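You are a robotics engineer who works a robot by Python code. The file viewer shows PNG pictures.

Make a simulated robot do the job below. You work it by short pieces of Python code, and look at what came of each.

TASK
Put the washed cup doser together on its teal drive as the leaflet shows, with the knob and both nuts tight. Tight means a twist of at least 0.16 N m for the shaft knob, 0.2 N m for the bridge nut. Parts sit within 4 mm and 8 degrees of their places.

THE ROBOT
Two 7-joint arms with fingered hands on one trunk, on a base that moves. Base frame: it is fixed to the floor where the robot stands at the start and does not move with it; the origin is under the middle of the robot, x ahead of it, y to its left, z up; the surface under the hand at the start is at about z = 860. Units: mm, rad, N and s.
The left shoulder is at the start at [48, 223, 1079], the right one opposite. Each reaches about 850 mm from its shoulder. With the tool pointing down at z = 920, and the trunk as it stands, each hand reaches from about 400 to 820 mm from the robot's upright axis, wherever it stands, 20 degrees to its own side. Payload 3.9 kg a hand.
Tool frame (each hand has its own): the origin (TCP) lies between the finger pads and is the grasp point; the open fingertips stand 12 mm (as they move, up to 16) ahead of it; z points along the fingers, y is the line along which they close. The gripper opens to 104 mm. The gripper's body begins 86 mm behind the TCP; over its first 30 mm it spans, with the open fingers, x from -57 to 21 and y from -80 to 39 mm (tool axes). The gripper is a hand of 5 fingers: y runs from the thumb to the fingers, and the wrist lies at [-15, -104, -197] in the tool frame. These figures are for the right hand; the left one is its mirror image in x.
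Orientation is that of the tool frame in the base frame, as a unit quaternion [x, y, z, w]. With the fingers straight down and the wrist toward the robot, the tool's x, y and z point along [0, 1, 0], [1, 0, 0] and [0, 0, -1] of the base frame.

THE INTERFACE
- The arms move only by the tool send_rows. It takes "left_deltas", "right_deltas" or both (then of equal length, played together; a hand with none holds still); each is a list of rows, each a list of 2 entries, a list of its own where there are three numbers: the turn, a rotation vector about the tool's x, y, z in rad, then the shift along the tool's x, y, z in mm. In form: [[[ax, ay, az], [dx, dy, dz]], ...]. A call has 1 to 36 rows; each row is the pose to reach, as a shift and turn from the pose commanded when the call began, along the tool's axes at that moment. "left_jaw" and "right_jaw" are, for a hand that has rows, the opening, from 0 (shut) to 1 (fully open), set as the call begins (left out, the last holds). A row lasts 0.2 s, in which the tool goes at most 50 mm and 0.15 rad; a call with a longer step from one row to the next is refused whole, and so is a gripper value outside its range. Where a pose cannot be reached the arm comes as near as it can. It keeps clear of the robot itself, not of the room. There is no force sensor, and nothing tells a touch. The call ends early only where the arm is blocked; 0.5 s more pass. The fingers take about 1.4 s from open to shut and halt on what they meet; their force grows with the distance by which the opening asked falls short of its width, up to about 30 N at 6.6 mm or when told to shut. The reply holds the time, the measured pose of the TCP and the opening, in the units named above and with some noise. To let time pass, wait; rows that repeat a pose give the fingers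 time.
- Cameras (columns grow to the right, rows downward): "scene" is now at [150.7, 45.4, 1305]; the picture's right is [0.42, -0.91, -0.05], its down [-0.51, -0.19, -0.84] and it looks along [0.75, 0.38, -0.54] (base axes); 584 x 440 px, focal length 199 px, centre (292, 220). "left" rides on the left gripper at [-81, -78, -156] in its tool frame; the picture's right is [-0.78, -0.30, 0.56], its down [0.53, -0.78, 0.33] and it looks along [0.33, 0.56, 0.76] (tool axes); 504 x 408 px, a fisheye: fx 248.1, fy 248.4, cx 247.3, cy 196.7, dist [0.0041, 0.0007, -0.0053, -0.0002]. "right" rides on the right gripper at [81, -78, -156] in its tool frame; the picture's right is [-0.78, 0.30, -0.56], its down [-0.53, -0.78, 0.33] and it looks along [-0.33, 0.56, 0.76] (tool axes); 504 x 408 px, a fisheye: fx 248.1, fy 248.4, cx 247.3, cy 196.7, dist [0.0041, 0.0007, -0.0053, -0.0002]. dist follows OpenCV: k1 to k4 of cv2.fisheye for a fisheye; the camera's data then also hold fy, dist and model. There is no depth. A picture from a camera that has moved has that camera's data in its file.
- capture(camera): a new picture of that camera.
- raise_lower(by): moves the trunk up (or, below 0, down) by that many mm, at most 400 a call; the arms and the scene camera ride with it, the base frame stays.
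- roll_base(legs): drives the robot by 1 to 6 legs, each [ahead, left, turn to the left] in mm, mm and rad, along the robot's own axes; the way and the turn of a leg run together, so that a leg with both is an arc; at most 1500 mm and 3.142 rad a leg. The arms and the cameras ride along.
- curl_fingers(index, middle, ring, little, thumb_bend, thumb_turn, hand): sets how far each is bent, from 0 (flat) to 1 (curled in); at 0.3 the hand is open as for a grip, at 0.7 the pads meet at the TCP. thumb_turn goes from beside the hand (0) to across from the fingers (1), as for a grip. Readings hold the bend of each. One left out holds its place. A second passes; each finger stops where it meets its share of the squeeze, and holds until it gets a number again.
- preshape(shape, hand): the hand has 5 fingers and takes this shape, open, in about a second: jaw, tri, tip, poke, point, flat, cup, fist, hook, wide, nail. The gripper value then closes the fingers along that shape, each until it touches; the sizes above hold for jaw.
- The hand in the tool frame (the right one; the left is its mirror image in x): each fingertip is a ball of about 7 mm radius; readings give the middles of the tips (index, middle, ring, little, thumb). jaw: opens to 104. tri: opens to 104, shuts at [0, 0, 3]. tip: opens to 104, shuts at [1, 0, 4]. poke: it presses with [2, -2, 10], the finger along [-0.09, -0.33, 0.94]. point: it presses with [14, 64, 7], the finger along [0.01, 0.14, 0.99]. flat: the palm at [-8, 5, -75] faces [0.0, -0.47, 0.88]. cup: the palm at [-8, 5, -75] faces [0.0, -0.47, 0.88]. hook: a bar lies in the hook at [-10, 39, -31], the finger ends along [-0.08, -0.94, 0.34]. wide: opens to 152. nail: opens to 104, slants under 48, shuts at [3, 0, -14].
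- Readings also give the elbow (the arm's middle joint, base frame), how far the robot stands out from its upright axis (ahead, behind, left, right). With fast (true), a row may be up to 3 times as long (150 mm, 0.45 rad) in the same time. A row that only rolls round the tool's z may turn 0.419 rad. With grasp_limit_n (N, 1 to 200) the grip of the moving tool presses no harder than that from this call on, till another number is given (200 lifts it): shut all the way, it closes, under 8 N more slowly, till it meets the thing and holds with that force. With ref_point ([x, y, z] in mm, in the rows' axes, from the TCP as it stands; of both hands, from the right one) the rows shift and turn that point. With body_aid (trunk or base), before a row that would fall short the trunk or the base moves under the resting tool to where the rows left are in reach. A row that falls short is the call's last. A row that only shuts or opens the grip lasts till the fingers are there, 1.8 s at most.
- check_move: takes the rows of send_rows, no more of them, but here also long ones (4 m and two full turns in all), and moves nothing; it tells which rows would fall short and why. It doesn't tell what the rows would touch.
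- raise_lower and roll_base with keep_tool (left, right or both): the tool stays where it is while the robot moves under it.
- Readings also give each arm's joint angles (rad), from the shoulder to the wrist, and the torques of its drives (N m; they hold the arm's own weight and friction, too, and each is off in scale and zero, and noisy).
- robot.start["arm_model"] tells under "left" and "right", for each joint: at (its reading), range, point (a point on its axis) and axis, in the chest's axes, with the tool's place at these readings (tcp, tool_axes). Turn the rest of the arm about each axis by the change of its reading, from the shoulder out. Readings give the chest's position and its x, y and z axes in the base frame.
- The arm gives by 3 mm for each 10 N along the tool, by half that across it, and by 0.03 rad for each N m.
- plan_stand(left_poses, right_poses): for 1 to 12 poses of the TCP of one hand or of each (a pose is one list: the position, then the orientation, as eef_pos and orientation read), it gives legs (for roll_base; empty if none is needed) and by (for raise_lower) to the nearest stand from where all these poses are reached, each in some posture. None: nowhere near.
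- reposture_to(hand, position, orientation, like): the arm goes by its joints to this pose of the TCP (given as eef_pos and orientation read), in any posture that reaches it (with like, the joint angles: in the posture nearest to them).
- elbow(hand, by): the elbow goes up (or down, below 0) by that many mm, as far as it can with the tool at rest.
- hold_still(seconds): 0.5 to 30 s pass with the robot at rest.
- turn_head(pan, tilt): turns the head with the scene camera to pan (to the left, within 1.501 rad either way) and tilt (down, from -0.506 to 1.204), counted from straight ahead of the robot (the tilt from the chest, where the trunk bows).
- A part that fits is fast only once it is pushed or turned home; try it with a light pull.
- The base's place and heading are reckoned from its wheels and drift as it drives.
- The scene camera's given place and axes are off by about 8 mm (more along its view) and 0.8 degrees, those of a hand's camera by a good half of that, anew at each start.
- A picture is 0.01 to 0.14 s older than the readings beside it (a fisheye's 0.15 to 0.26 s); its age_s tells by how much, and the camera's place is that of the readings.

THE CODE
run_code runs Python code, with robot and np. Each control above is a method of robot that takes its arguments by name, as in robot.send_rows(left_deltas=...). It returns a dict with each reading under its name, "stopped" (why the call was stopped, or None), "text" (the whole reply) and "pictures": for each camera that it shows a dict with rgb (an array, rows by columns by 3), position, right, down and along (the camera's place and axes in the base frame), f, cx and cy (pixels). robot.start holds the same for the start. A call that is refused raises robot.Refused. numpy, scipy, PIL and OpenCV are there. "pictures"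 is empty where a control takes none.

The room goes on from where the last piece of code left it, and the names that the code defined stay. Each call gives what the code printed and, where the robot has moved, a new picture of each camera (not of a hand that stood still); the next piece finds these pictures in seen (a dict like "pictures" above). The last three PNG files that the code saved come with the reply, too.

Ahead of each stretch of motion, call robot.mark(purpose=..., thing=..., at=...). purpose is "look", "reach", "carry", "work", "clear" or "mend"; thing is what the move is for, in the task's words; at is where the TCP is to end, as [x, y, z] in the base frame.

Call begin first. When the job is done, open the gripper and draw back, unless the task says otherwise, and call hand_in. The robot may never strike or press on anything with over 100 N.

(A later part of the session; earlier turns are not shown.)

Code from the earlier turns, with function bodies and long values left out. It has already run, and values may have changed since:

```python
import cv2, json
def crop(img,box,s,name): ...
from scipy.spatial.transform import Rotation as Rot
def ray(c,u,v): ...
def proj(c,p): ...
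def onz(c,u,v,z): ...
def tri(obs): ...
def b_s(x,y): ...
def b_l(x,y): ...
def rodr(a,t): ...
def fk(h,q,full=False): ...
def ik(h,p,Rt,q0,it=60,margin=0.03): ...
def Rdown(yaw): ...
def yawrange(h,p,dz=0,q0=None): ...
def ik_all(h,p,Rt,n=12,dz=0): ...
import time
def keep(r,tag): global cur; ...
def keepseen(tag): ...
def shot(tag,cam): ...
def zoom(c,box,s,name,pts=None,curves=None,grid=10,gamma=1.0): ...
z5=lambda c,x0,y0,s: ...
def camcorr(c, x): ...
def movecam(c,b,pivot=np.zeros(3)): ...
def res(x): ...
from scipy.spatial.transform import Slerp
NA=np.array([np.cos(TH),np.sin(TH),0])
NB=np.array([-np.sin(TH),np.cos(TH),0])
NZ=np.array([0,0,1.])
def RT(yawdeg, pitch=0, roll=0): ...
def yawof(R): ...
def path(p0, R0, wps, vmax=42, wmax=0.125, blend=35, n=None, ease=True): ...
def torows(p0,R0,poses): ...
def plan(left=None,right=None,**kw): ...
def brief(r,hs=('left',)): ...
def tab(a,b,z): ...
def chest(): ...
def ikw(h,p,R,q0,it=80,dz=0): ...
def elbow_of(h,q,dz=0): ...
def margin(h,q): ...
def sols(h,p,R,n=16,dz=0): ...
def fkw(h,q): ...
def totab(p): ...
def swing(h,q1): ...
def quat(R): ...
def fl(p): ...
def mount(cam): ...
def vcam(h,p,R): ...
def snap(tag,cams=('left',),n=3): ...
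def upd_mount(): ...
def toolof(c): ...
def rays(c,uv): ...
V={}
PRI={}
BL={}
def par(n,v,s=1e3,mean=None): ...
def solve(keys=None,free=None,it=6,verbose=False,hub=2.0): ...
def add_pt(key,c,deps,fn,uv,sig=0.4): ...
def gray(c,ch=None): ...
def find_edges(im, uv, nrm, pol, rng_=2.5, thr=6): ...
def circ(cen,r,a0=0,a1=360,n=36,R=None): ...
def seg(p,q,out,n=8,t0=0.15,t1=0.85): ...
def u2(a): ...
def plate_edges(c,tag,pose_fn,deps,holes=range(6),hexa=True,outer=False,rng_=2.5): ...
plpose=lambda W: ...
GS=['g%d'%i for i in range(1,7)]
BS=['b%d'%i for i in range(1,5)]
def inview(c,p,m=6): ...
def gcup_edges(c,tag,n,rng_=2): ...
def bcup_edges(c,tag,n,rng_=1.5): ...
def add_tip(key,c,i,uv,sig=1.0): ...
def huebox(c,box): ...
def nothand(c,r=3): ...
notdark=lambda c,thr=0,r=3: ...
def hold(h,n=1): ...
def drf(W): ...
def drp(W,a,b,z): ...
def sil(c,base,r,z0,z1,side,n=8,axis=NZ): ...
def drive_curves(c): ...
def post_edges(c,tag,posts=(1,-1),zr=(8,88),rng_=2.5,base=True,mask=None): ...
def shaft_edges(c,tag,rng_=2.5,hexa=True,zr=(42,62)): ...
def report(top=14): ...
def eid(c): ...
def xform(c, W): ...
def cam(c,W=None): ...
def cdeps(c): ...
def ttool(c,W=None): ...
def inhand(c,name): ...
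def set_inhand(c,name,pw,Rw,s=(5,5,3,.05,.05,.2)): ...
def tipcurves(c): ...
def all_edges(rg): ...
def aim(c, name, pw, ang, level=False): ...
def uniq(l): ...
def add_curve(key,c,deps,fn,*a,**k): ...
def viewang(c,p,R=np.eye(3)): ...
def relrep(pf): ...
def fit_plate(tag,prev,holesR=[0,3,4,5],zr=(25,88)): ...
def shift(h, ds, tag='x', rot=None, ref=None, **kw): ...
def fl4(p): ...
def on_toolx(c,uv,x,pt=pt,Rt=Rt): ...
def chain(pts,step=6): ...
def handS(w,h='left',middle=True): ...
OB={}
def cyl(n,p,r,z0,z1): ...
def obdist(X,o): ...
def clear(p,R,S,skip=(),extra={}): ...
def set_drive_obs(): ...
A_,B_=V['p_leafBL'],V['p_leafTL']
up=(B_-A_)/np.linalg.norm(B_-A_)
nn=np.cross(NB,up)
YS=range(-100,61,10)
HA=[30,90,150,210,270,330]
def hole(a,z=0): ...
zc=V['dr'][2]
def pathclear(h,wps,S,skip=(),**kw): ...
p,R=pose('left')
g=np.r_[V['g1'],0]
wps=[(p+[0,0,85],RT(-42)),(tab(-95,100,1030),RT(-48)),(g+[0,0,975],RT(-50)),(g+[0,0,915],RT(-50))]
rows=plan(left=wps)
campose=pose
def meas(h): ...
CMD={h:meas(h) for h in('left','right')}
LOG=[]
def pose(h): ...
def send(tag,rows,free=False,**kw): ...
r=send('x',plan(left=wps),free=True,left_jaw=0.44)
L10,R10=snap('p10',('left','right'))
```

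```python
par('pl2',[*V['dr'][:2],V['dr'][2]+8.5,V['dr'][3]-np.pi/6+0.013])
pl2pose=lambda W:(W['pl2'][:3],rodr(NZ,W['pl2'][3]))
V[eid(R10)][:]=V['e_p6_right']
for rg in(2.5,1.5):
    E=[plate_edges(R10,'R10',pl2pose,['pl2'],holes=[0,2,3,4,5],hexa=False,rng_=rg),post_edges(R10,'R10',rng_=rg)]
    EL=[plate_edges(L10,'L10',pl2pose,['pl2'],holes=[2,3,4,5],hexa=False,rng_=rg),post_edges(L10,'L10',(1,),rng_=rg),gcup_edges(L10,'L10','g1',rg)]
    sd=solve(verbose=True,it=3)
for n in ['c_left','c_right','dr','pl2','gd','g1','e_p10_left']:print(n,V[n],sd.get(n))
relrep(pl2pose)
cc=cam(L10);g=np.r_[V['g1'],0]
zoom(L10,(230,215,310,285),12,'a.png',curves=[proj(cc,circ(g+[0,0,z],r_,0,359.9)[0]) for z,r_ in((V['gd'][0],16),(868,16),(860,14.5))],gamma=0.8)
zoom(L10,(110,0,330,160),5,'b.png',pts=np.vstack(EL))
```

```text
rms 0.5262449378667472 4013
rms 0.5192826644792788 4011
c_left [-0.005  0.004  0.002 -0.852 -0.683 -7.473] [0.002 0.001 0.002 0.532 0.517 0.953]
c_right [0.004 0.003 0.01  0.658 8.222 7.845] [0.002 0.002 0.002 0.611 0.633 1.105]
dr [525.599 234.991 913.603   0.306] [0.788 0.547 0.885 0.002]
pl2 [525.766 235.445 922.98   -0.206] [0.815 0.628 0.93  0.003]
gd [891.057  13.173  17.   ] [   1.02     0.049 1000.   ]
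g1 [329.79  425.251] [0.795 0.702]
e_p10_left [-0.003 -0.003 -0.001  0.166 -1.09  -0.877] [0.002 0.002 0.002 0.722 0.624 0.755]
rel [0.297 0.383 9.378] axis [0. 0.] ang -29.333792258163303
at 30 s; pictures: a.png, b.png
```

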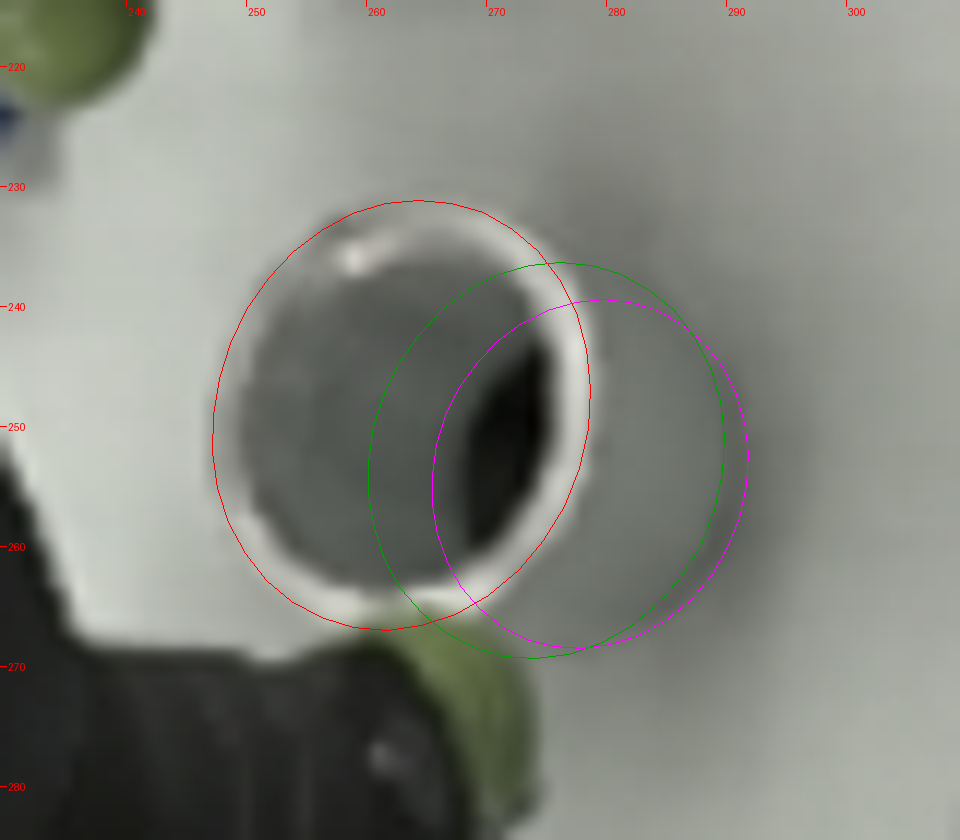

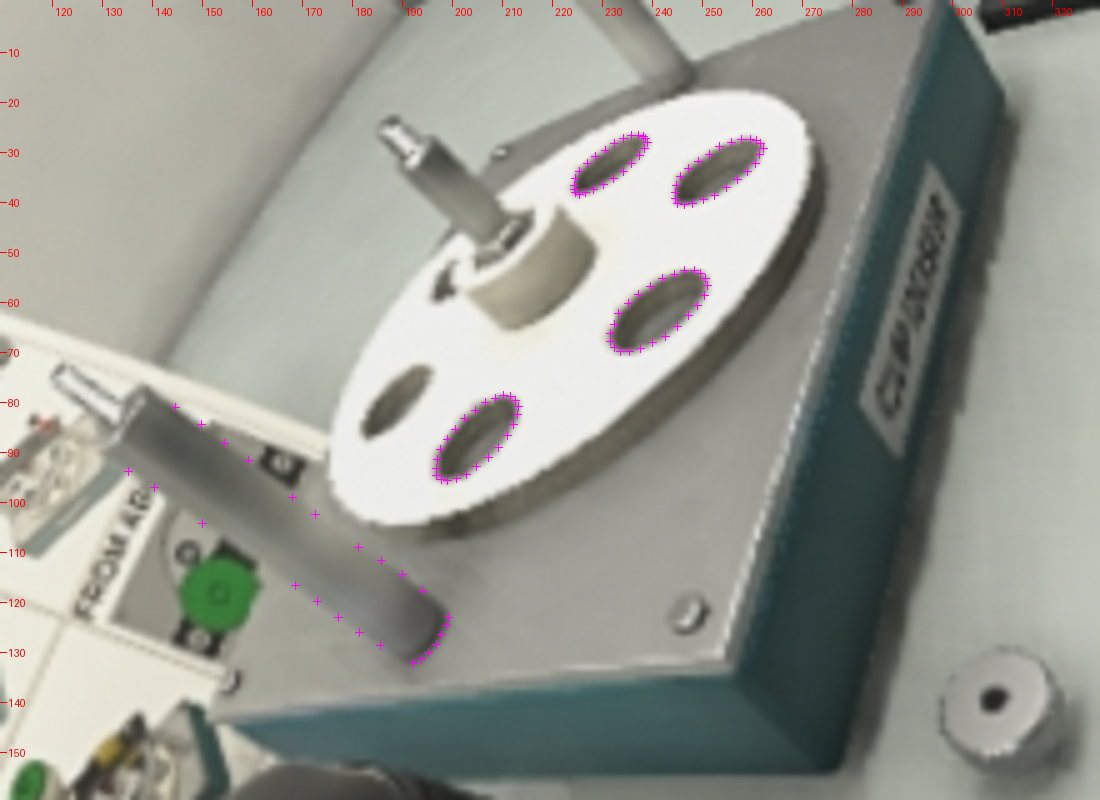

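```python
def corr_rows(h,c,wps,**kw):
    # waypoints in true coordinates, from the fitted true pose of picture c
    p,R=ttool(c);return {h+'_deltas':torows(p,R,path(p,R,wps,**kw))}
r=send('x',corr_rows('left',L10,[(np.r_[V['g1'],887],RT(-50))],vmax=16),free=True)
r=send('x',hold('left'),left_jaw=0.0,grasp_limit_n=12);print(r['left_fingertips'])
L11=snap('p11')
zoom(L11,(200,180,300,290),9,'a.png',curves=[proj(cam(L11),circ(np.r_[V['g1'],V['gd'][0]],13.1,0,359.9)[0])]+tipcurves(L11))
```

```text
left tab [-131.2  243.7  886.1] yaw -50.1 err cam [-2.1 -1.3 -2.1] read [-1.  -0.3 -1.3] rot [-0.     0.006 -0.002] gap 44.4 t 31.2
left tab [-131.4  243.6  886.2] yaw -50.1 err cam [-1.9 -1.3 -1.5] read [-0.7 -0.2 -0.8] rot [ 0.001  0.004 -0.002] gap 29.0 t 32.8
[[-8.3, 21.2, 3.7], [8.8, 20.8, 4.0], [24.3, -7.1, -59.9], [34.3, -8.4, -65.9], [0.3, -20.9, 2.8]]
at 33 s; pictures: scene, left, a.png
```

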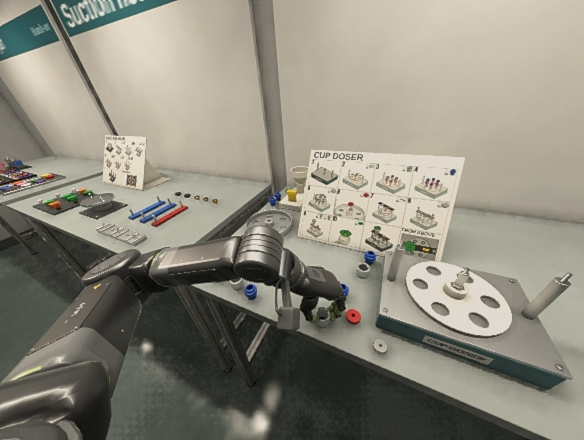

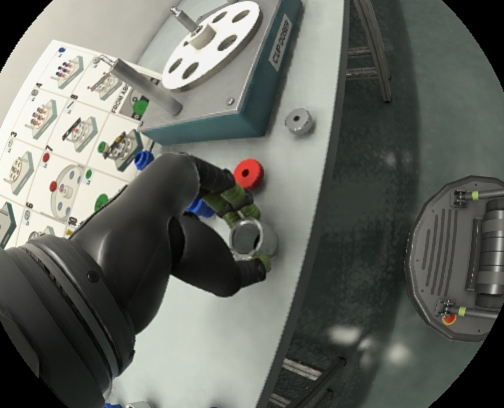

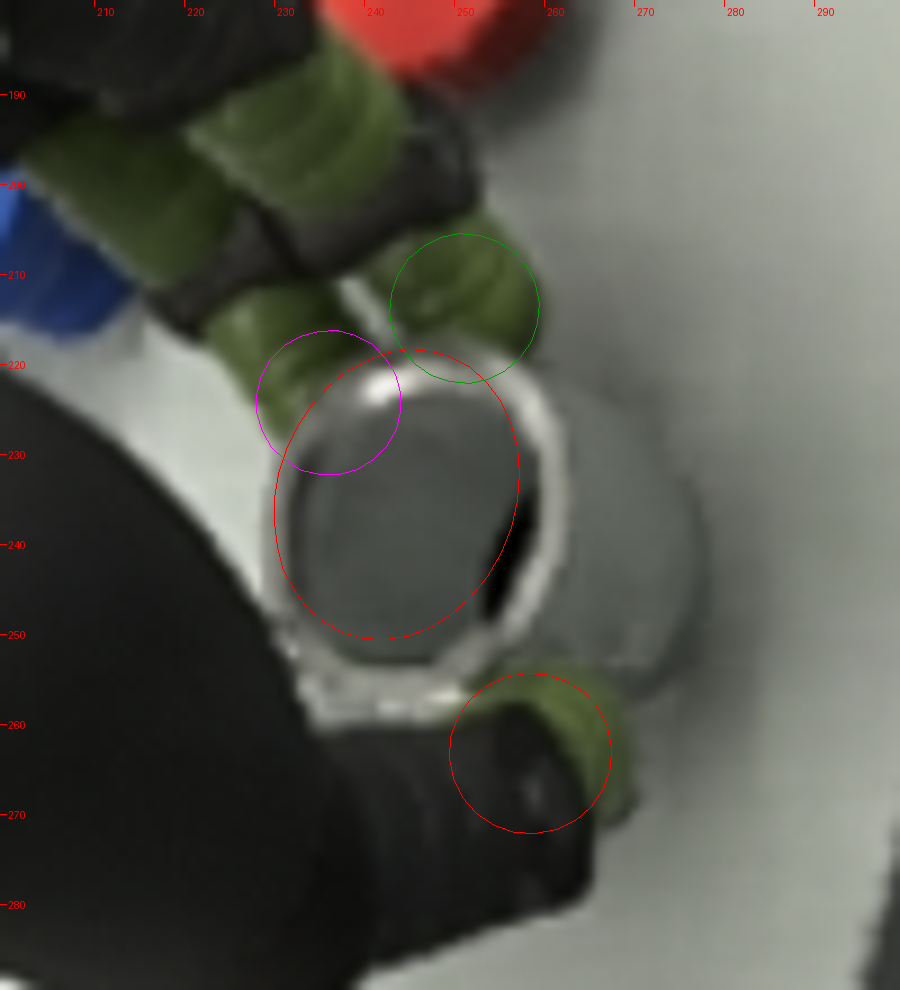

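```python
def held(r,z0,z1):
    # spheres for a held cylinder, z in tool axes
    return np.array([[0,0,z,r] for z in np.linspace(z0+r*.6,z1-r*.6,4)])
def minclear(p0,R0,wps,S,skip,**kw):
    ps=[(p0,R0)]+path(p0,R0,wps,**kw);m=1e9;who=None;pe=ps[-1][0]
    for (p,R),(p2,R2_) in zip(ps[:-1],ps[1:]):
        for t in(0.5,1):
            q=p+(p2-p)*t
            if min(np.linalg.norm((q-p0)[:2]),np.linalg.norm((q-pe)[:2]))<4:continue
            d,n=clear(q,R2_ if t>.5 else R,S,skip)
            lat=min(np.linalg.norm((q-p0)[:2]),np.linalg.norm((q-pe)[:2]))
            d=d+max(0,10-lat*0.5)
            if d<m:m,who=d,n
    return m,who,len(ps)-1
def route(h,pe,Re,S,skip=(),need=15,start=None,vias=((None,),),**kw):
    p0,R0=pose(h) if start is None else start
    sl=Slerp([0,1],Rot.from_matrix([R0,Re]));best=None
    cands=[]
    for u0 in(35,60,90,120,150):
        for u1 in(25,50,80,110):
            for zm in(0,1000,1030,1060,1090):
                for da in(0,-60,-110,50):
                    a=p0+[0,0,u0];b=pe+[0,0,u1]
                    if zm==0:
                        if da:continue
                        w=[(a,R0),(b,Re),(pe,Re)]
                    else:
                        if zm<max(a[2],b[2])-15:continue
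                        for f in(0.5,):
                            m=a+(b-a)*f+da*NA;m[2]=zm
                        w=[(a,R0),(m,sl(0.5).as_matrix()),(b,Re),(pe,Re)]
                    Ls=np.linalg.norm(np.diff([p0]+[x[0] for x in w],axis=0),axis=1).sum();cands.append((Ls,w))
    cands.sort(key=lambda t:t[0])
    for Ls,w in cands:
        m,who,n=minclear(p0,R0,w,S,skip,**kw)
        if best is None or m>best[0]:best=(m,who,n,w)
        if m>=need:break
    print('route clear %.0f'%best[0],best[1],'rows',best[2],[totab(x[0]).round().tolist() for x in best[3]])
    return best[3]
def hole(a,z=0):
    return np.r_[V['pl2'][:2],V['pl2'][2]+z]+u2(V['pl2'][3]+np.radians(a+30))*V['pld'][0]
cyl('plate',V['pl2'],87.5,913,923)
OB.pop('g1')
SG=np.vstack([handS(22),held(16,-4,28)])
t0=time.time();wps=route('left',hole(30,36),RT(-55),SG);print(time.time()-t0)
rows=plan(left=wps);print(robot.check_move(**rows)['text'])
```

```text
route clear 16 postL rows 12 [[-130.0, 244.0, 922.0], [-99.0, 137.0, 1030.0], [52.0, 31.0, 1009.0], [52.0, 31.0, 959.0]]
1.781193494796753
every row is in reach
left fingertips at the last pose, as now bent (base frame): [[578.0, 262.0, 955.0], [588.0, 275.0, 955.0], [576.0, 305.0, 1019.0], [581.0, 313.0, 1025.0], [550.0, 294.0, 956.0]]
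at 33 s; pictures: scene
```

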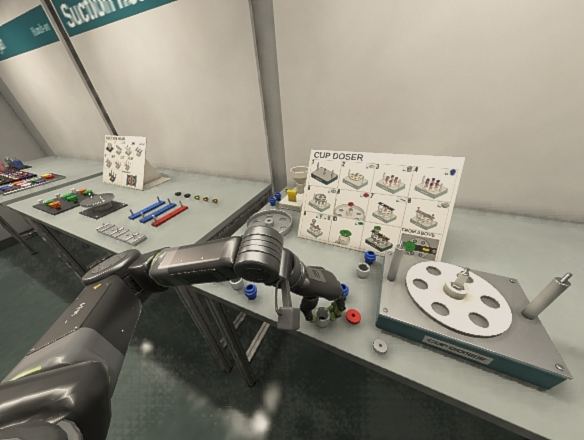

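```python
def minclear(p0,R0,wps,S,skip,need=28,**kw):
    ps=[(p0,R0)]+path(p0,R0,wps,**kw);m=1e9;who=None;pe=ps[-1][0];f=p0.copy();n_=len(ps)-1;ps=ps+[ps[-1]]
    for (p,R),(p2,R2_) in zip(ps[:-1],ps[1:]):
        for t in(0.25,0.5,0.75,1):
            q=p+(p2-p)*t;f=f+(q-f)*0.3
            if t in(0.25,0.75):continue
            for x in(q,f):
                lat=min(np.linalg.norm((x-p0)[:2]),np.linalg.norm((x-pe)[:2]))
                if lat<1.5:continue
                d,n=clear(x,R2_ if t>.5 else R,S,skip)
                d=d+max(0,need-2-lat*0.6)
                if d<m:m,who=d,n
                if m<need-12:return m,who,n_
    return m,who,n_
def route(h,pe,Re,S,skip=(),need=28,start=None,**kw):
    p0,R0=pose(h) if start is None else start
    sl=Slerp([0,1],Rot.from_matrix([R0,Re]));best=None;cands=[]
    for u0 in(45,75,105,135,165):
        for u1 in(35,65,95,125,155):
            a=p0+[0,0,u0];b=pe+[0,0,u1]
            cands.append([(a,R0),(b,Re),(pe,Re)])
            for zm in(1000,1040,1080,1110):
                if zm<max(a[2],b[2])-15:continue
                for da in(0,-70):
                    for f in(0.35,0.65):
                        m=a+(b-a)*f+da*NA;m[2]=zm
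                        cands.append([(a,R0),(m,sl(f).as_matrix()),(b,Re),(pe,Re)])
    cands.sort(key=lambda w:np.linalg.norm(np.diff([p0]+[x[0] for x in w],axis=0),axis=1).sum()+10*len(w))
    for w in cands:
        m,who,n=minclear(p0,R0,w,S,skip,need,**kw)
        if best is None or m>best[0]:best=(m,who,n,w)
        if m>=need:break
    print('route clear %.0f'%best[0],best[1],'rows',best[2],[totab(x[0]).round().tolist() for x in best[3]])
    assert best[0]>need-6
    return best[3]
wps=route('left',hole(30,37),RT(-55),SG)
robot.mark(purpose='carry',thing='grey cup',at=fl(hole(30,19)))
r=send('x',plan(left=wps),free=True)
L12,R12=snap('p12',('left','right'))
def holecurves(c,z=0): return [proj(cam(c),circ(hole(a,z),15,0,359.9)[0]) for a in HA]
zoom(L12,(190,150,380,330),6,'a.png',curves=holecurves(L12))
zoom(R12,(50,70,180,190),8,'b.png',curves=holecurves(R12))
```

```text
route clear 31 postL rows 13 [[-130.0, 244.0, 932.0], [-82.0, 105.0, 1080.0], [52.0, 31.0, 1025.0], [52.0, 31.0, 960.0]]
left tab [ 54.6  32.8 961. ] yaw -54.8 err cam [2.8 2.4 0.9] read [1.8 3.  1.2] rot [ 0.002 -0.003  0.003] gap 28.7 t 36.5
at 37 s; pictures: scene, left, a.png, b.png
```

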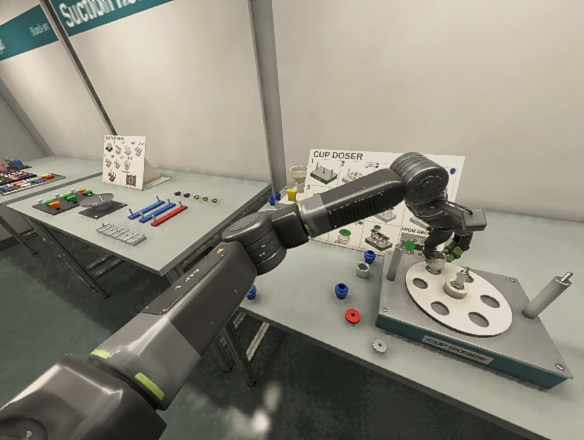

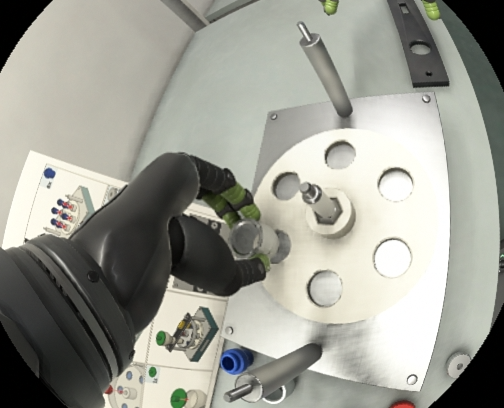

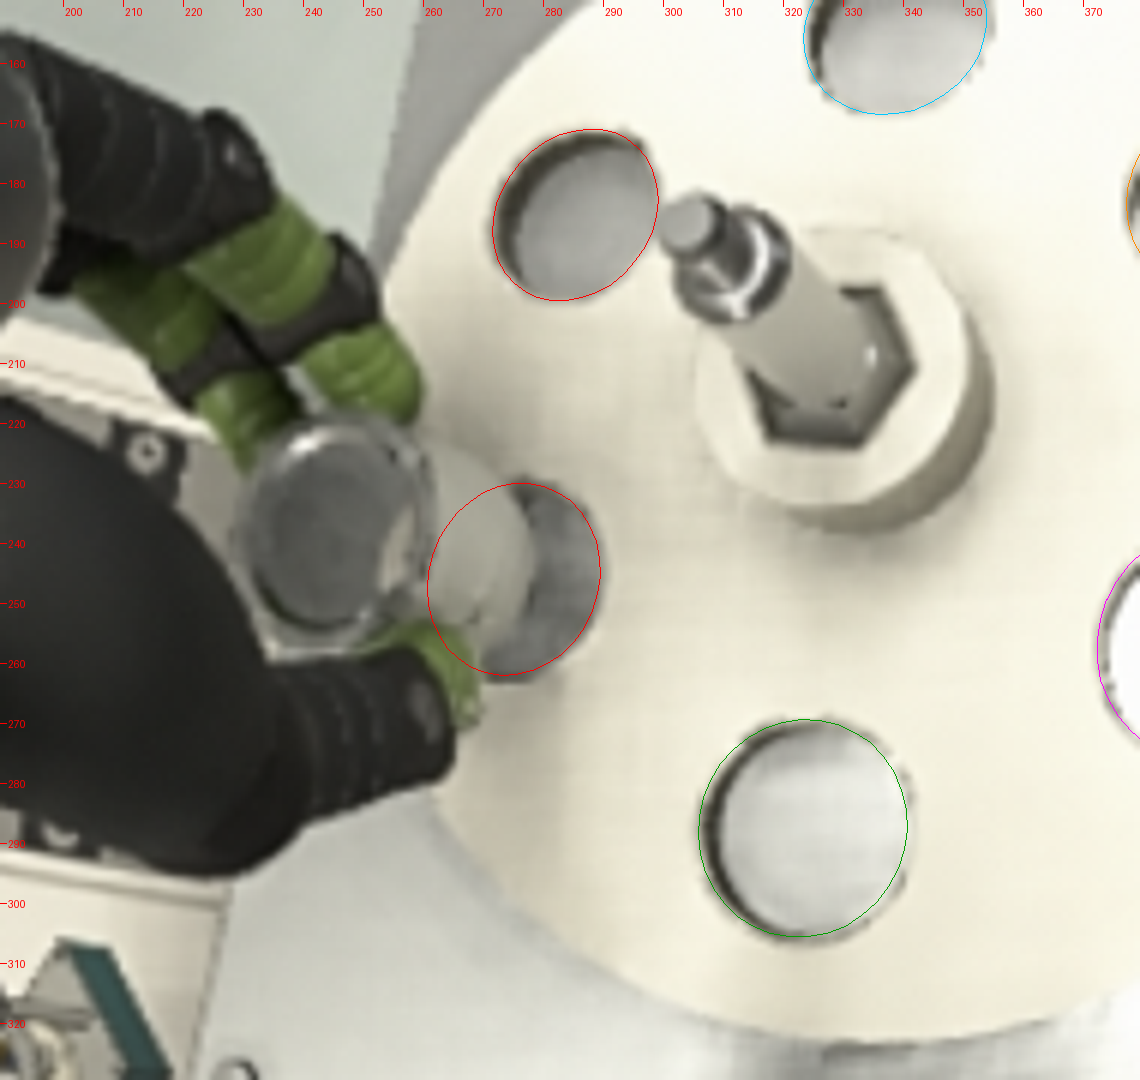

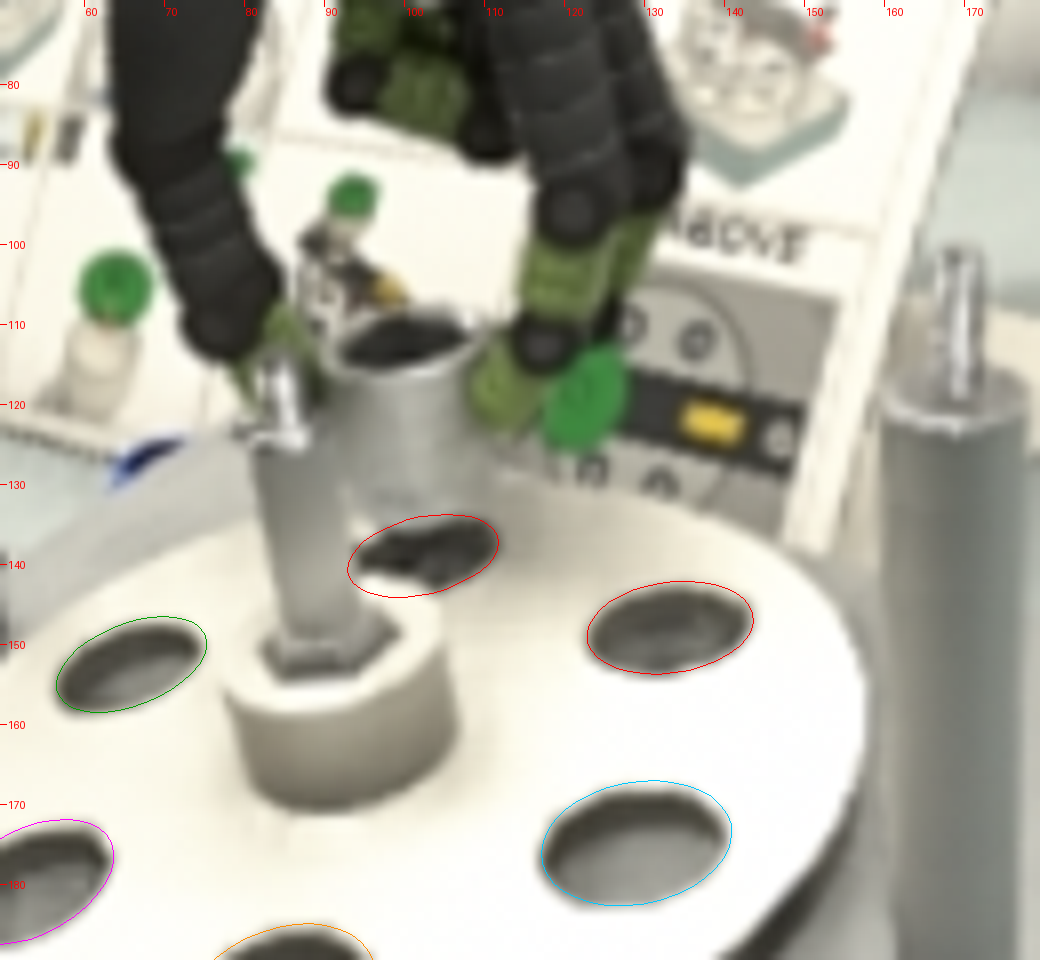

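```python
def hk(a): return int(round((a+30)/60))%6
def fit_cup_inhand(c,name,ztop,rin,ch=None,thr=4,guess=None):
    # cup stands upright on the table in picture c
    p,R=ttool(c);g=np.r_[(p[:2] if guess is None else guess),ztop]
    set_inhand(c,name,g,np.eye(3),s=(4,4,0.8,.002,.002,1e-4))
    pw=R.T@NZ;V[name][3:5]=PRI[name][0][3:5]=[pw[1],-pw[0]]
    F=inhand(c,name)
    for rg in(3,1.5,1.2):
        e=add_curve((name,'rim'),c,[name],lambda W:circ(F(W)[0],rin,n=36,R=F(W)[1]),+1,rg,ch=ch,thr=thr,neff=12)
        solve(keys=[(name,'rim')],free=[name],it=3)
    f=BL[(name,'rim')][1](V);print('in hand',V[name],'n',len(f),'rms %.2f'%np.sqrt(np.mean(f**2)))
    return e
e11=fit_cup_inhand(L11,'ch1',V['gd'][0],13.17)
for rg in(2.5,1.5):
    EL=[plate_edges(L12,'L12',pl2pose,['pl2'],holes=[hk(a) for a in(90,150,210,270,330)],hexa=False,rng_=rg),post_edges(L12,'L12',rng_=rg)]
    sd=solve(verbose=True,it=2)
for n in ['c_left','dr','pl2','pld','e_p12_left']:print(n,V[n],sd.get(n))
e11=fit_cup_inhand(L11,'ch1',V['gd'][0],13.17)
def cupcurves(c,F,prof):
    p,R=F(V);return [proj(cam(c),circ(p-R[:,2]*d,r_,0,359.9,R=R)[0]) for d,r_ in prof]
GP=[(0,13.2),(0,16),(23,16),(31,14.3)]
F=inhand(L12,'ch1');p,R=F(V);print('bottom off',totab(p-R[:,2]*31)-totab(hole(30)),R[:,2])
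zoom(L11,(210,200,300,280),10,'a.png',pts=e11,curves=cupcurves(L11,inhand(L11,'ch1'),GP))
zoom(L12,(210,200,300,280),10,'b.png',curves=cupcurves(L12,F,GP)+holecurves(L12))
zoom(R12,(75,95,130,150),16,'c.png',curves=cupcurves(R12,F,GP))
```

```text
in hand [-0.106  0.326 -5.611 -0.008  0.001 -1.005] n 29 rms 0.97
rms 0.5405844898620698 4211
rms 0.5401597256399261 4210
c_left [-0.005  0.004  0.002 -0.817 -0.576 -7.067] [0.002 0.001 0.002 0.514 0.497 0.846]
dr [525.718 235.068 913.344   0.306] [0.743 0.523 0.822 0.002]
pl2 [525.774 235.547 922.895  -0.206] [0.753 0.547 0.844 0.002]
pld [59.819 14.901 84.    21.014 10.824 19.5  ] [   0.118    0.035 1000.       0.119    0.046 1000.   ]
e_p12_left [-0.001 -0.001  0.     0.761 -0.209 -0.181] [0.002 0.002 0.002 0.505 0.528 0.569]
in hand [ 0.017  0.497 -5.275 -0.008  0.001 -1.005] n 29 rms 0.97
bottom off [ 4.605  0.324 12.104] [-0.011  0.003  1.   ]
at 37 s; pictures: a.png, b.png, c.png
```

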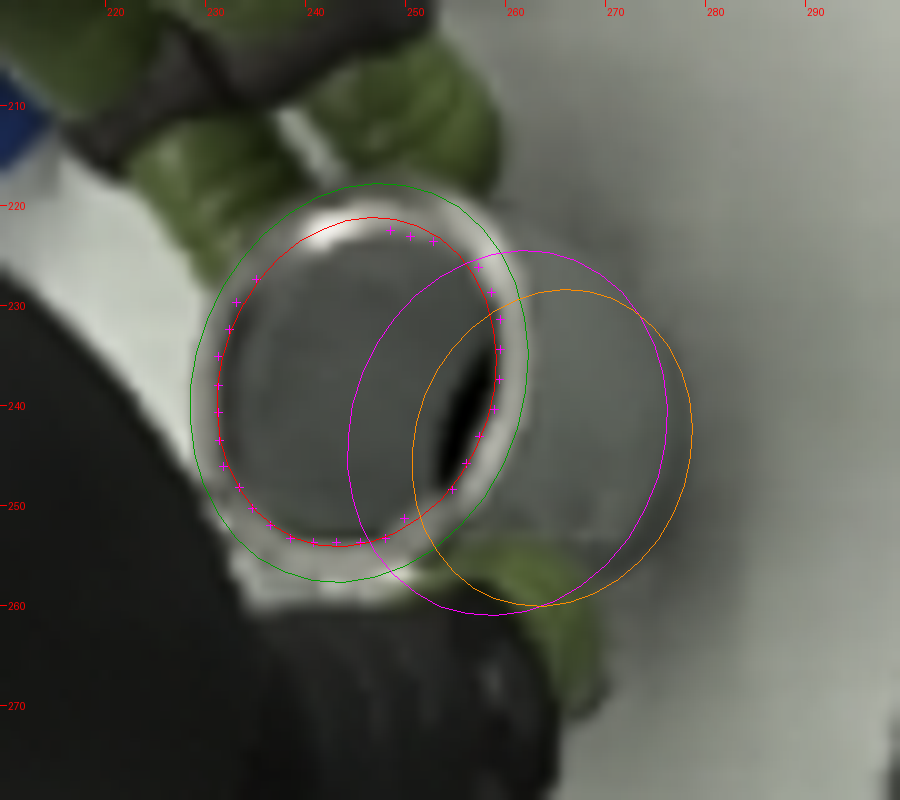

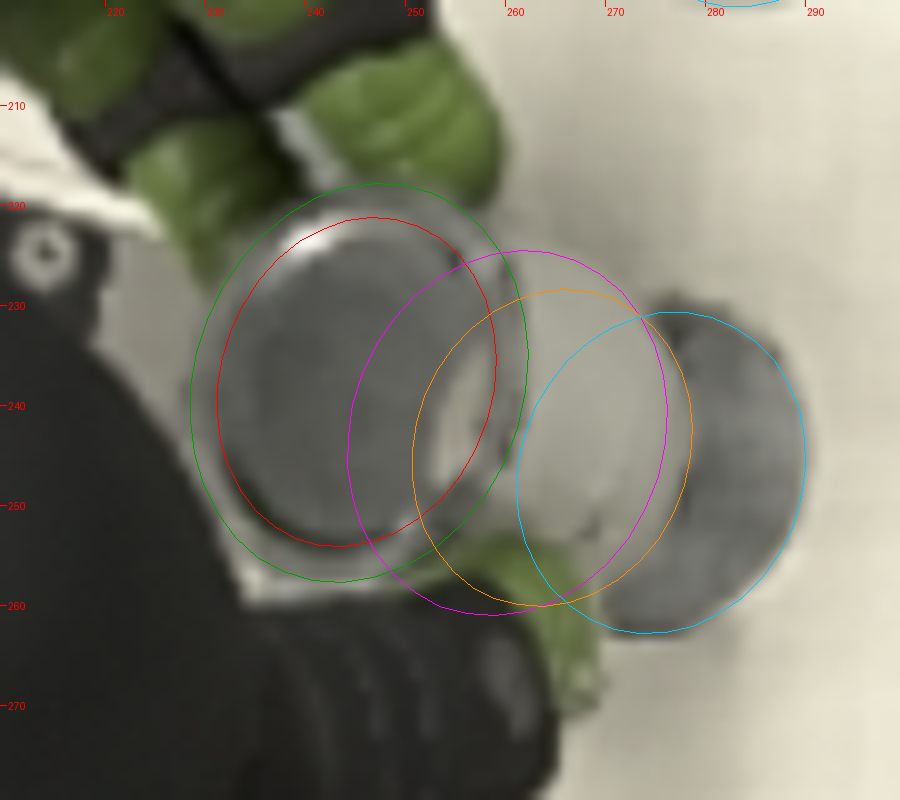

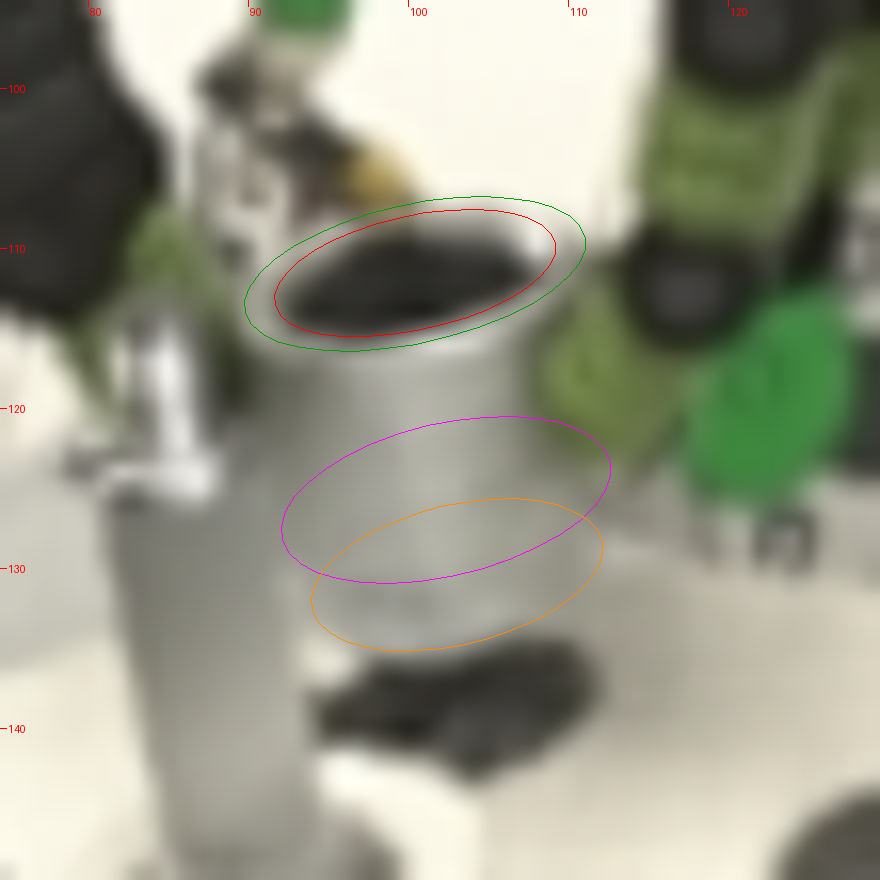

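```python
FILLED=[]
def occl(c,bodies,margin=2.5):
    # mask of pixels hidden by vertical cylinders: (top centre, r, height)
    m=np.zeros(c['rgb'].shape[:2],np.uint8);cc=cam(c)
    for p,r_,h_ in bodies:
        uv=np.vstack([proj(cc,circ(p-NZ*d,r_)[0]) for d in(0,h_/2,h_)]);cv2.fillConvexPoly(m,cv2.convexHull(uv.round().astype(np.int32)),1)
    k=int(2*margin+1);m=cv2.dilate(m,np.ones((k,k),np.uint8))==0;nh=nothand(c)
    return lambda uv:nh(uv)&m[np.clip(uv[:,1].round().astype(int),0,m.shape[0]-1),np.clip(uv[:,0].round().astype(int),0,m.shape[1]-1)]
TOPS={}  # hole angle -> height of what stands in it
def locate(tag,heldname=None,heldh=31,h='left',verbose=True):
    c=snap(tag,(h,));eid(c);keys=[]
    bodies=[(hole(a,z),16.5,z) for a,z in TOPS.items()]+[(drp(V,0,0,30),18,21),(drp(V,0,0,82),7.5,52)]
    if heldname:bodies.append((inhand(c,heldname)(V)[0],16.5,heldh))
    posts=[(drp(V,0,b*117.7,98),9,98) for b in(1,-1)]
    for rg in(3,1.5):
        mk=occl(c,bodies+posts);E=[]
        for a in HA:
            if a not in TOPS:
                E.append(add_curve((tag,'hole',a),c,['pl2','pld'],lambda W,a=a:circ(W['pl2'][:3]+u2(W['pl2'][3]+np.radians(a+30))*W['pld'][0],W['pld'][1],n=24),+1,rg,mask=mk,neff=8,thr=10))
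        for b in(1,-1):
            if inview(c,drp(V,0,b*117.7,50)):E.append(post_edges(c,tag,(b,),rng_=rg,mask=occl(c,bodies)))
        if 'screws' in V:
            for i,(sa,sb) in enumerate(((1,1),(1,-1),(-1,-1),(-1,1))):pass
        E.append(deck_edges(c,tag,rg,occl(c,bodies+posts+[(hole(30,0)*0+V['pl2'][:3],88,9)])))
        keys=[k for k in BL if k[0]==tag];sd=solve(keys=keys,free=[eid(c)],it=3)
    c['E']=np.vstack(E);f=np.concatenate([BL[k][1](V) for k in keys])
    if verbose:print(tag,'e',V[eid(c)],'sd',sd[eid(c)][3:],'n',len(f),'rms %.2f'%np.sqrt(np.mean(f**2)),'true-cmd',(np.array([NA,NB,NZ])@(ttool(c)[0]-pose(h)[0])).round(1))
    return c
def deck_edges(c,tag,rg,mk): return np.zeros((0,2))
def off_of(c,name,target,hh):
    p,R=inhand(c,name)(V);d=p-R[:,2]*hh-target;print('  bottom off',(np.array([NA,NB,NZ])@d).round(2),'tilt',(np.array([NA,NB])@R[:,2]).round(3));return d
d=off_of(L12,'ch1',hole(30),31)
mv=-d+NZ*2.5
r=shift('left',[mv*[1,1,0.5],mv])
c=locate('p13','ch1');d=off_of(c,'ch1',hole(30),31);R13=snap('p13',('right',))
zoom(c,(210,200,300,280),10,'b.png',curves=cupcurves(c,inhand(c,'ch1'),GP)+holecurves(c))
zoom(R13,(75,100,130,155),16,'c.png',curves=cupcurves(R13,inhand(c,'ch1'),GP))
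```

```text
bottom off [ 4.61  0.32 12.1 ] tilt [-0.01   0.006]
left tab [ 48.5  31.1 950.5] yaw -54.8 err cam [ 0.7  0.5 -0.8] read [0.7 0.  0.6] rot [ 0.002 -0.002  0.003] gap 28.7 t 37.3
p13 e [-0.    -0.003  0.     0.548  0.334  2.6  ] sd [0.071 0.09  0.213] n 154 rms 1.07 true-cmd [1.5 0.4 1.8]
  bottom off [-1.81 -0.09  3.83] tilt [-0.01   0.004]
at 37 s; pictures: scene, left, b.png, c.png
```

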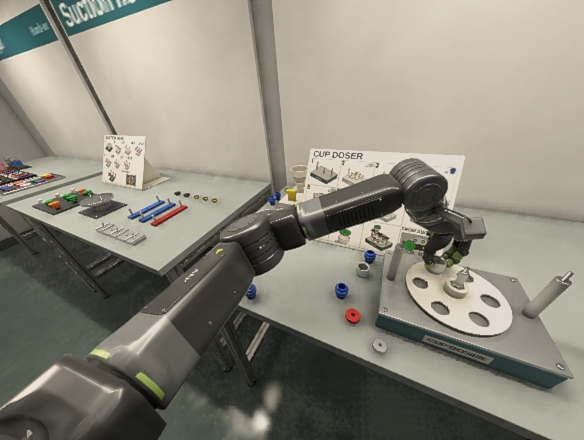

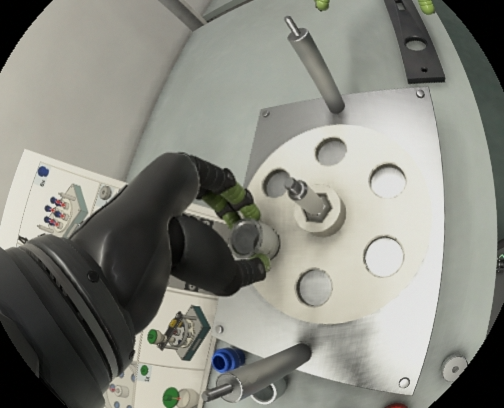

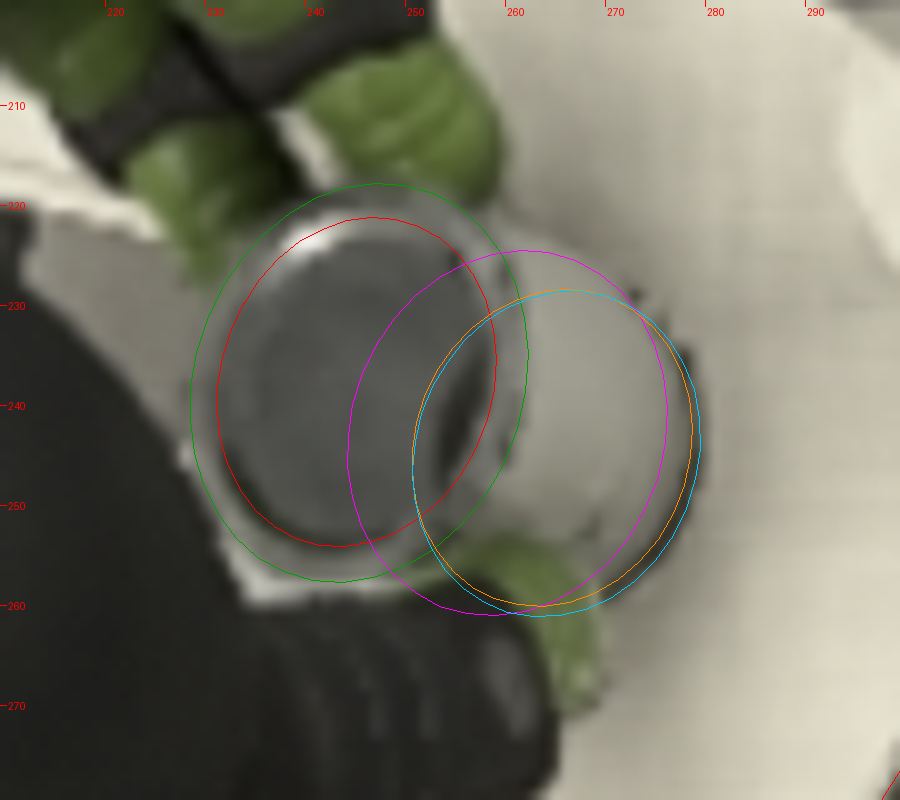

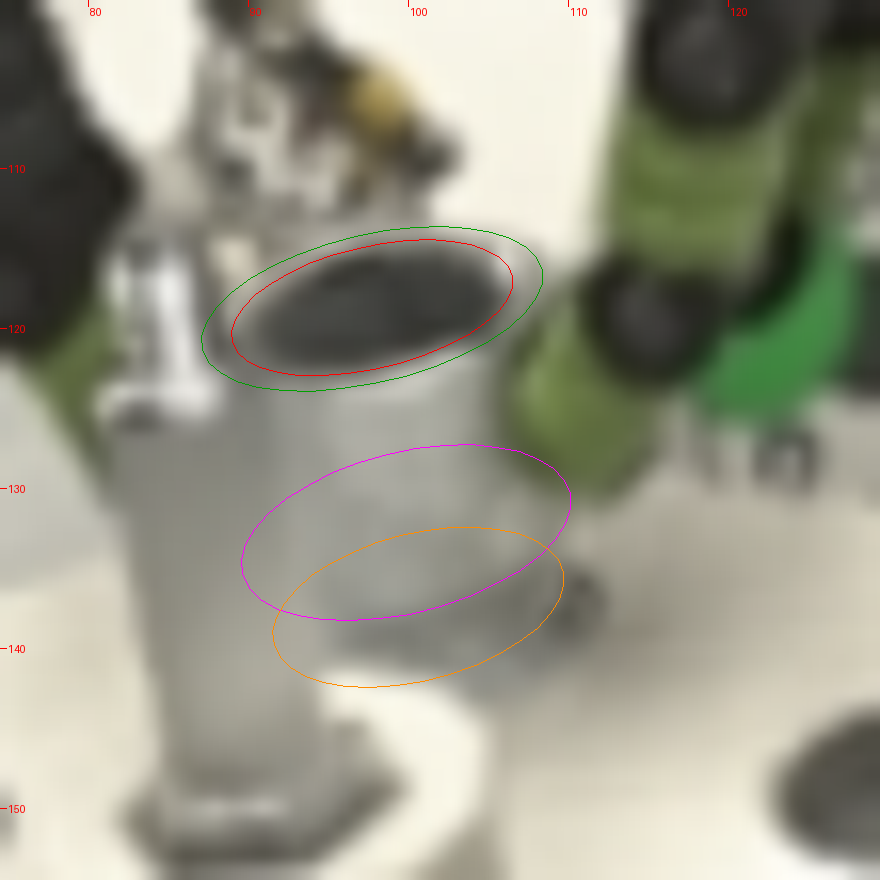

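```python
xy=-d*[1,1,0]*0.9
r=shift('left',[xy-1*NZ,xy-3*NZ,xy-6*NZ,xy-9*NZ,xy-12*NZ])
c=locate('p14','ch1');d=off_of(c,'ch1',hole(30),31);R14=snap('p14',('right',))
zoom(c,(210,200,300,280),10,'b.png',curves=cupcurves(c,inhand(c,'ch1'),GP)+holecurves(c))
zoom(R14,(75,105,130,160),16,'c.png',curves=cupcurves(R14,inhand(c,'ch1'),GP))
```

```text
left tab [ 49.8  30.8 940.1] yaw -54.8 err cam [ 0.9 -2.   1.1] read [0.  1.5 1.9] rot [ 0.    -0.004  0.002] gap 28.3 t 38.5
p14 e [ 0.002 -0.001  0.001  0.163  2.749  2.605] sd [0.066 0.075 0.199] n 149 rms 1.02 true-cmd [1.3 0.3 3.7]
  bottom off [-0.4  -0.11 -6.31] tilt [-0.01   0.006]
at 38 s; pictures: scene, left, b.png, c.png
```

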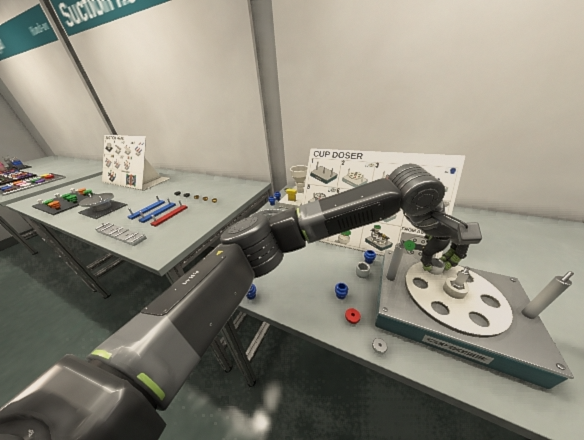

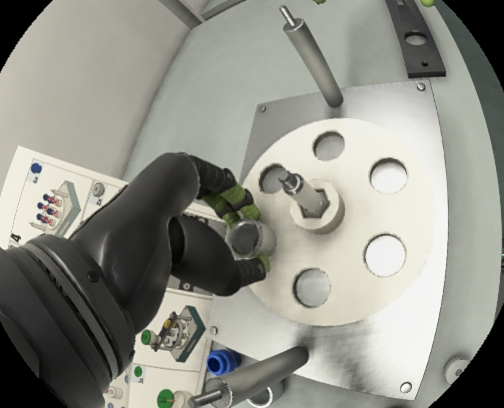

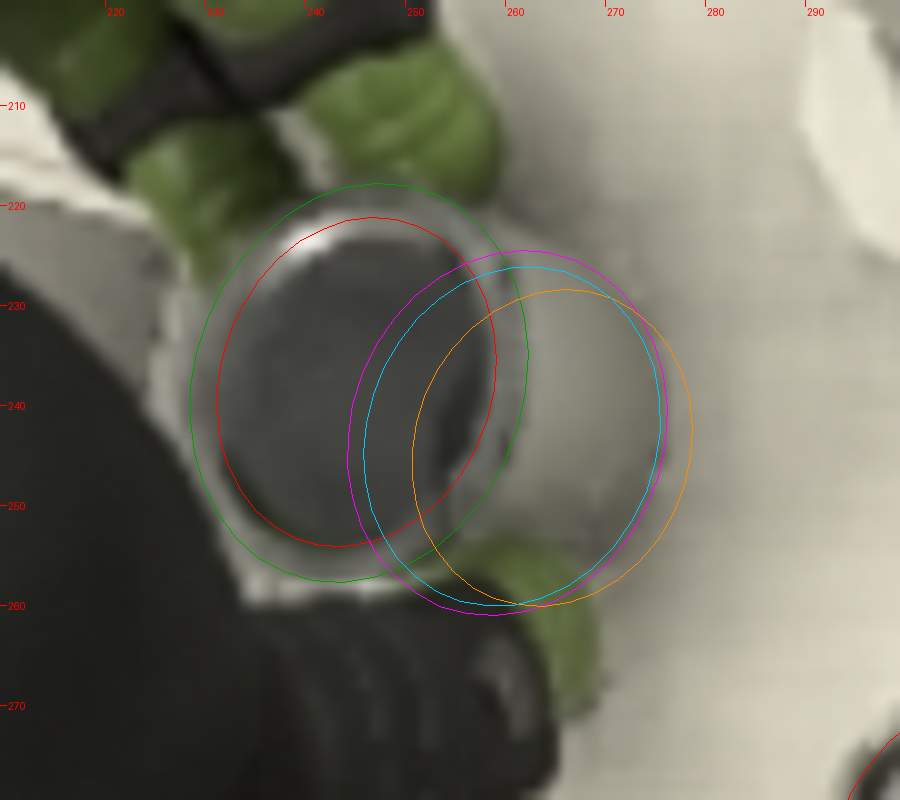

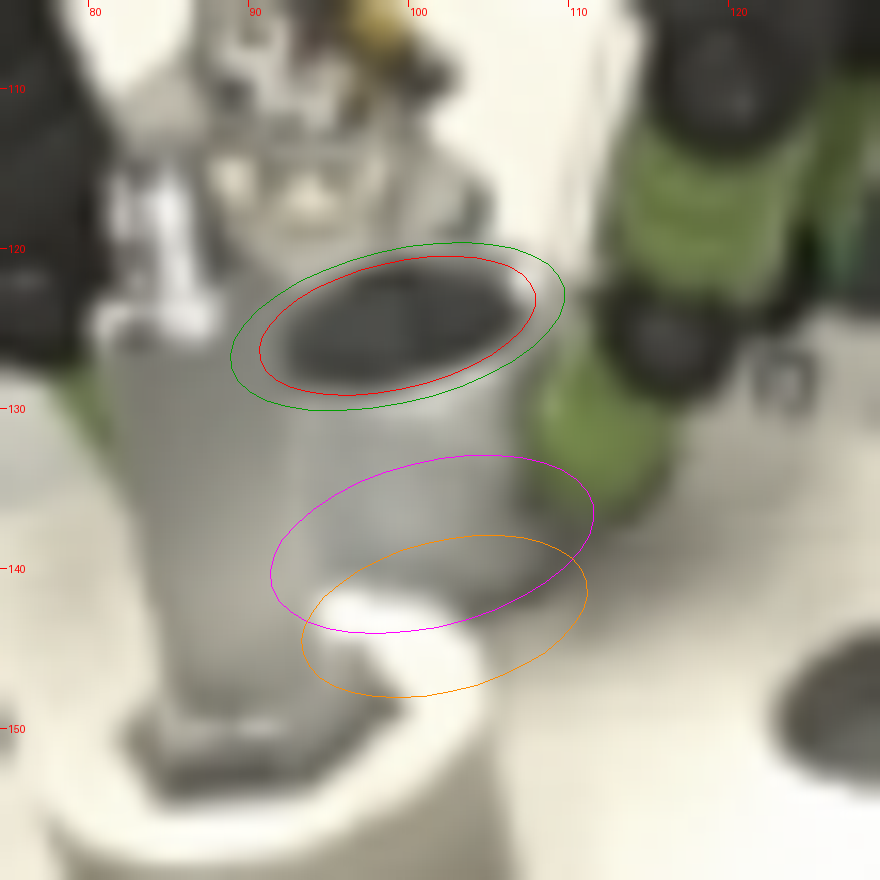

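```python
robot.mark(purpose='clear',thing='grey cup',at=fl(hole(30,90)))
r=send('x',hold('left'),left_jaw=0.37);print(r['left_fingertips'])
c=locate('p15','ch1');R15=snap('p15',('right',))
TOPS[30]=24.5;cyl('c30',hole(30),16,913,948)
zoom(c,(210,200,300,280),10,'b.png',curves=[proj(cam(c),circ(hole(30,z),r_,0,359.9)[0]) for z,r_ in((24.5,13.2),(24.5,16),(0,16))])
zoom(R15,(75,105,130,160),16,'c.png',curves=[proj(cam(R15),circ(hole(30,z),r_,0,359.9)[0]) for z,r_ in((24.5,13.2),(24.5,16),(0,16))])
for y in(-55,-50,-45,-40,25,30,35):
    print(y,[ (w,z,'%.0f%s'%clear(np.r_[V['g2'],z],RT(y),handS(w),skip=['g2'])) for w,z in((27,887),(27,889),(29,889))])
```

```text
left tab [ 49.8  31.  938.5] yaw -54.8 err cam [ 1.5 -0.5 -1.1] read [-0.7  0.3  0.9] rot [ 0.    -0.002  0.003] gap 39.5 t 40.0
[[-8.6, 26.1, 3.4], [8.9, 25.8, 4.4], [25.4, -5.7, -57.0], [36.7, -9.5, -64.2], [-0.2, -27.2, 3.1]]
p15 e [ 0.002 -0.001  0.     0.034  1.075  1.222] sd [0.066 0.07  0.195] n 156 rms 1.04 true-cmd [1.6 0.1 0.1]
-55 [(27, 887, '-2drive'), (27, 889, '-1drive'), (29, 889, '-2drive')]
-50 [(27, 887, '-0drive'), (27, 889, '0drive'), (29, 889, '-1drive')]
-45 [(27, 887, '1drive'), (27, 889, '2drive'), (29, 889, '1drive')]
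-40 [(27, 887, '0b4'), (27, 889, '1b4'), (29, 889, '0b4')]
25 [(27, 887, '5b4'), (27, 889, '6b4'), (29, 889, '5b4')]
30 [(27, 887, '7postL'), (27, 889, '7postL'), (29, 889, '7postL')]
35 [(27, 887, '2postLs'), (27, 889, '2postLs'), (29, 889, '2postLs')]
at 40 s; pictures: scene, left, b.png, c.png
```

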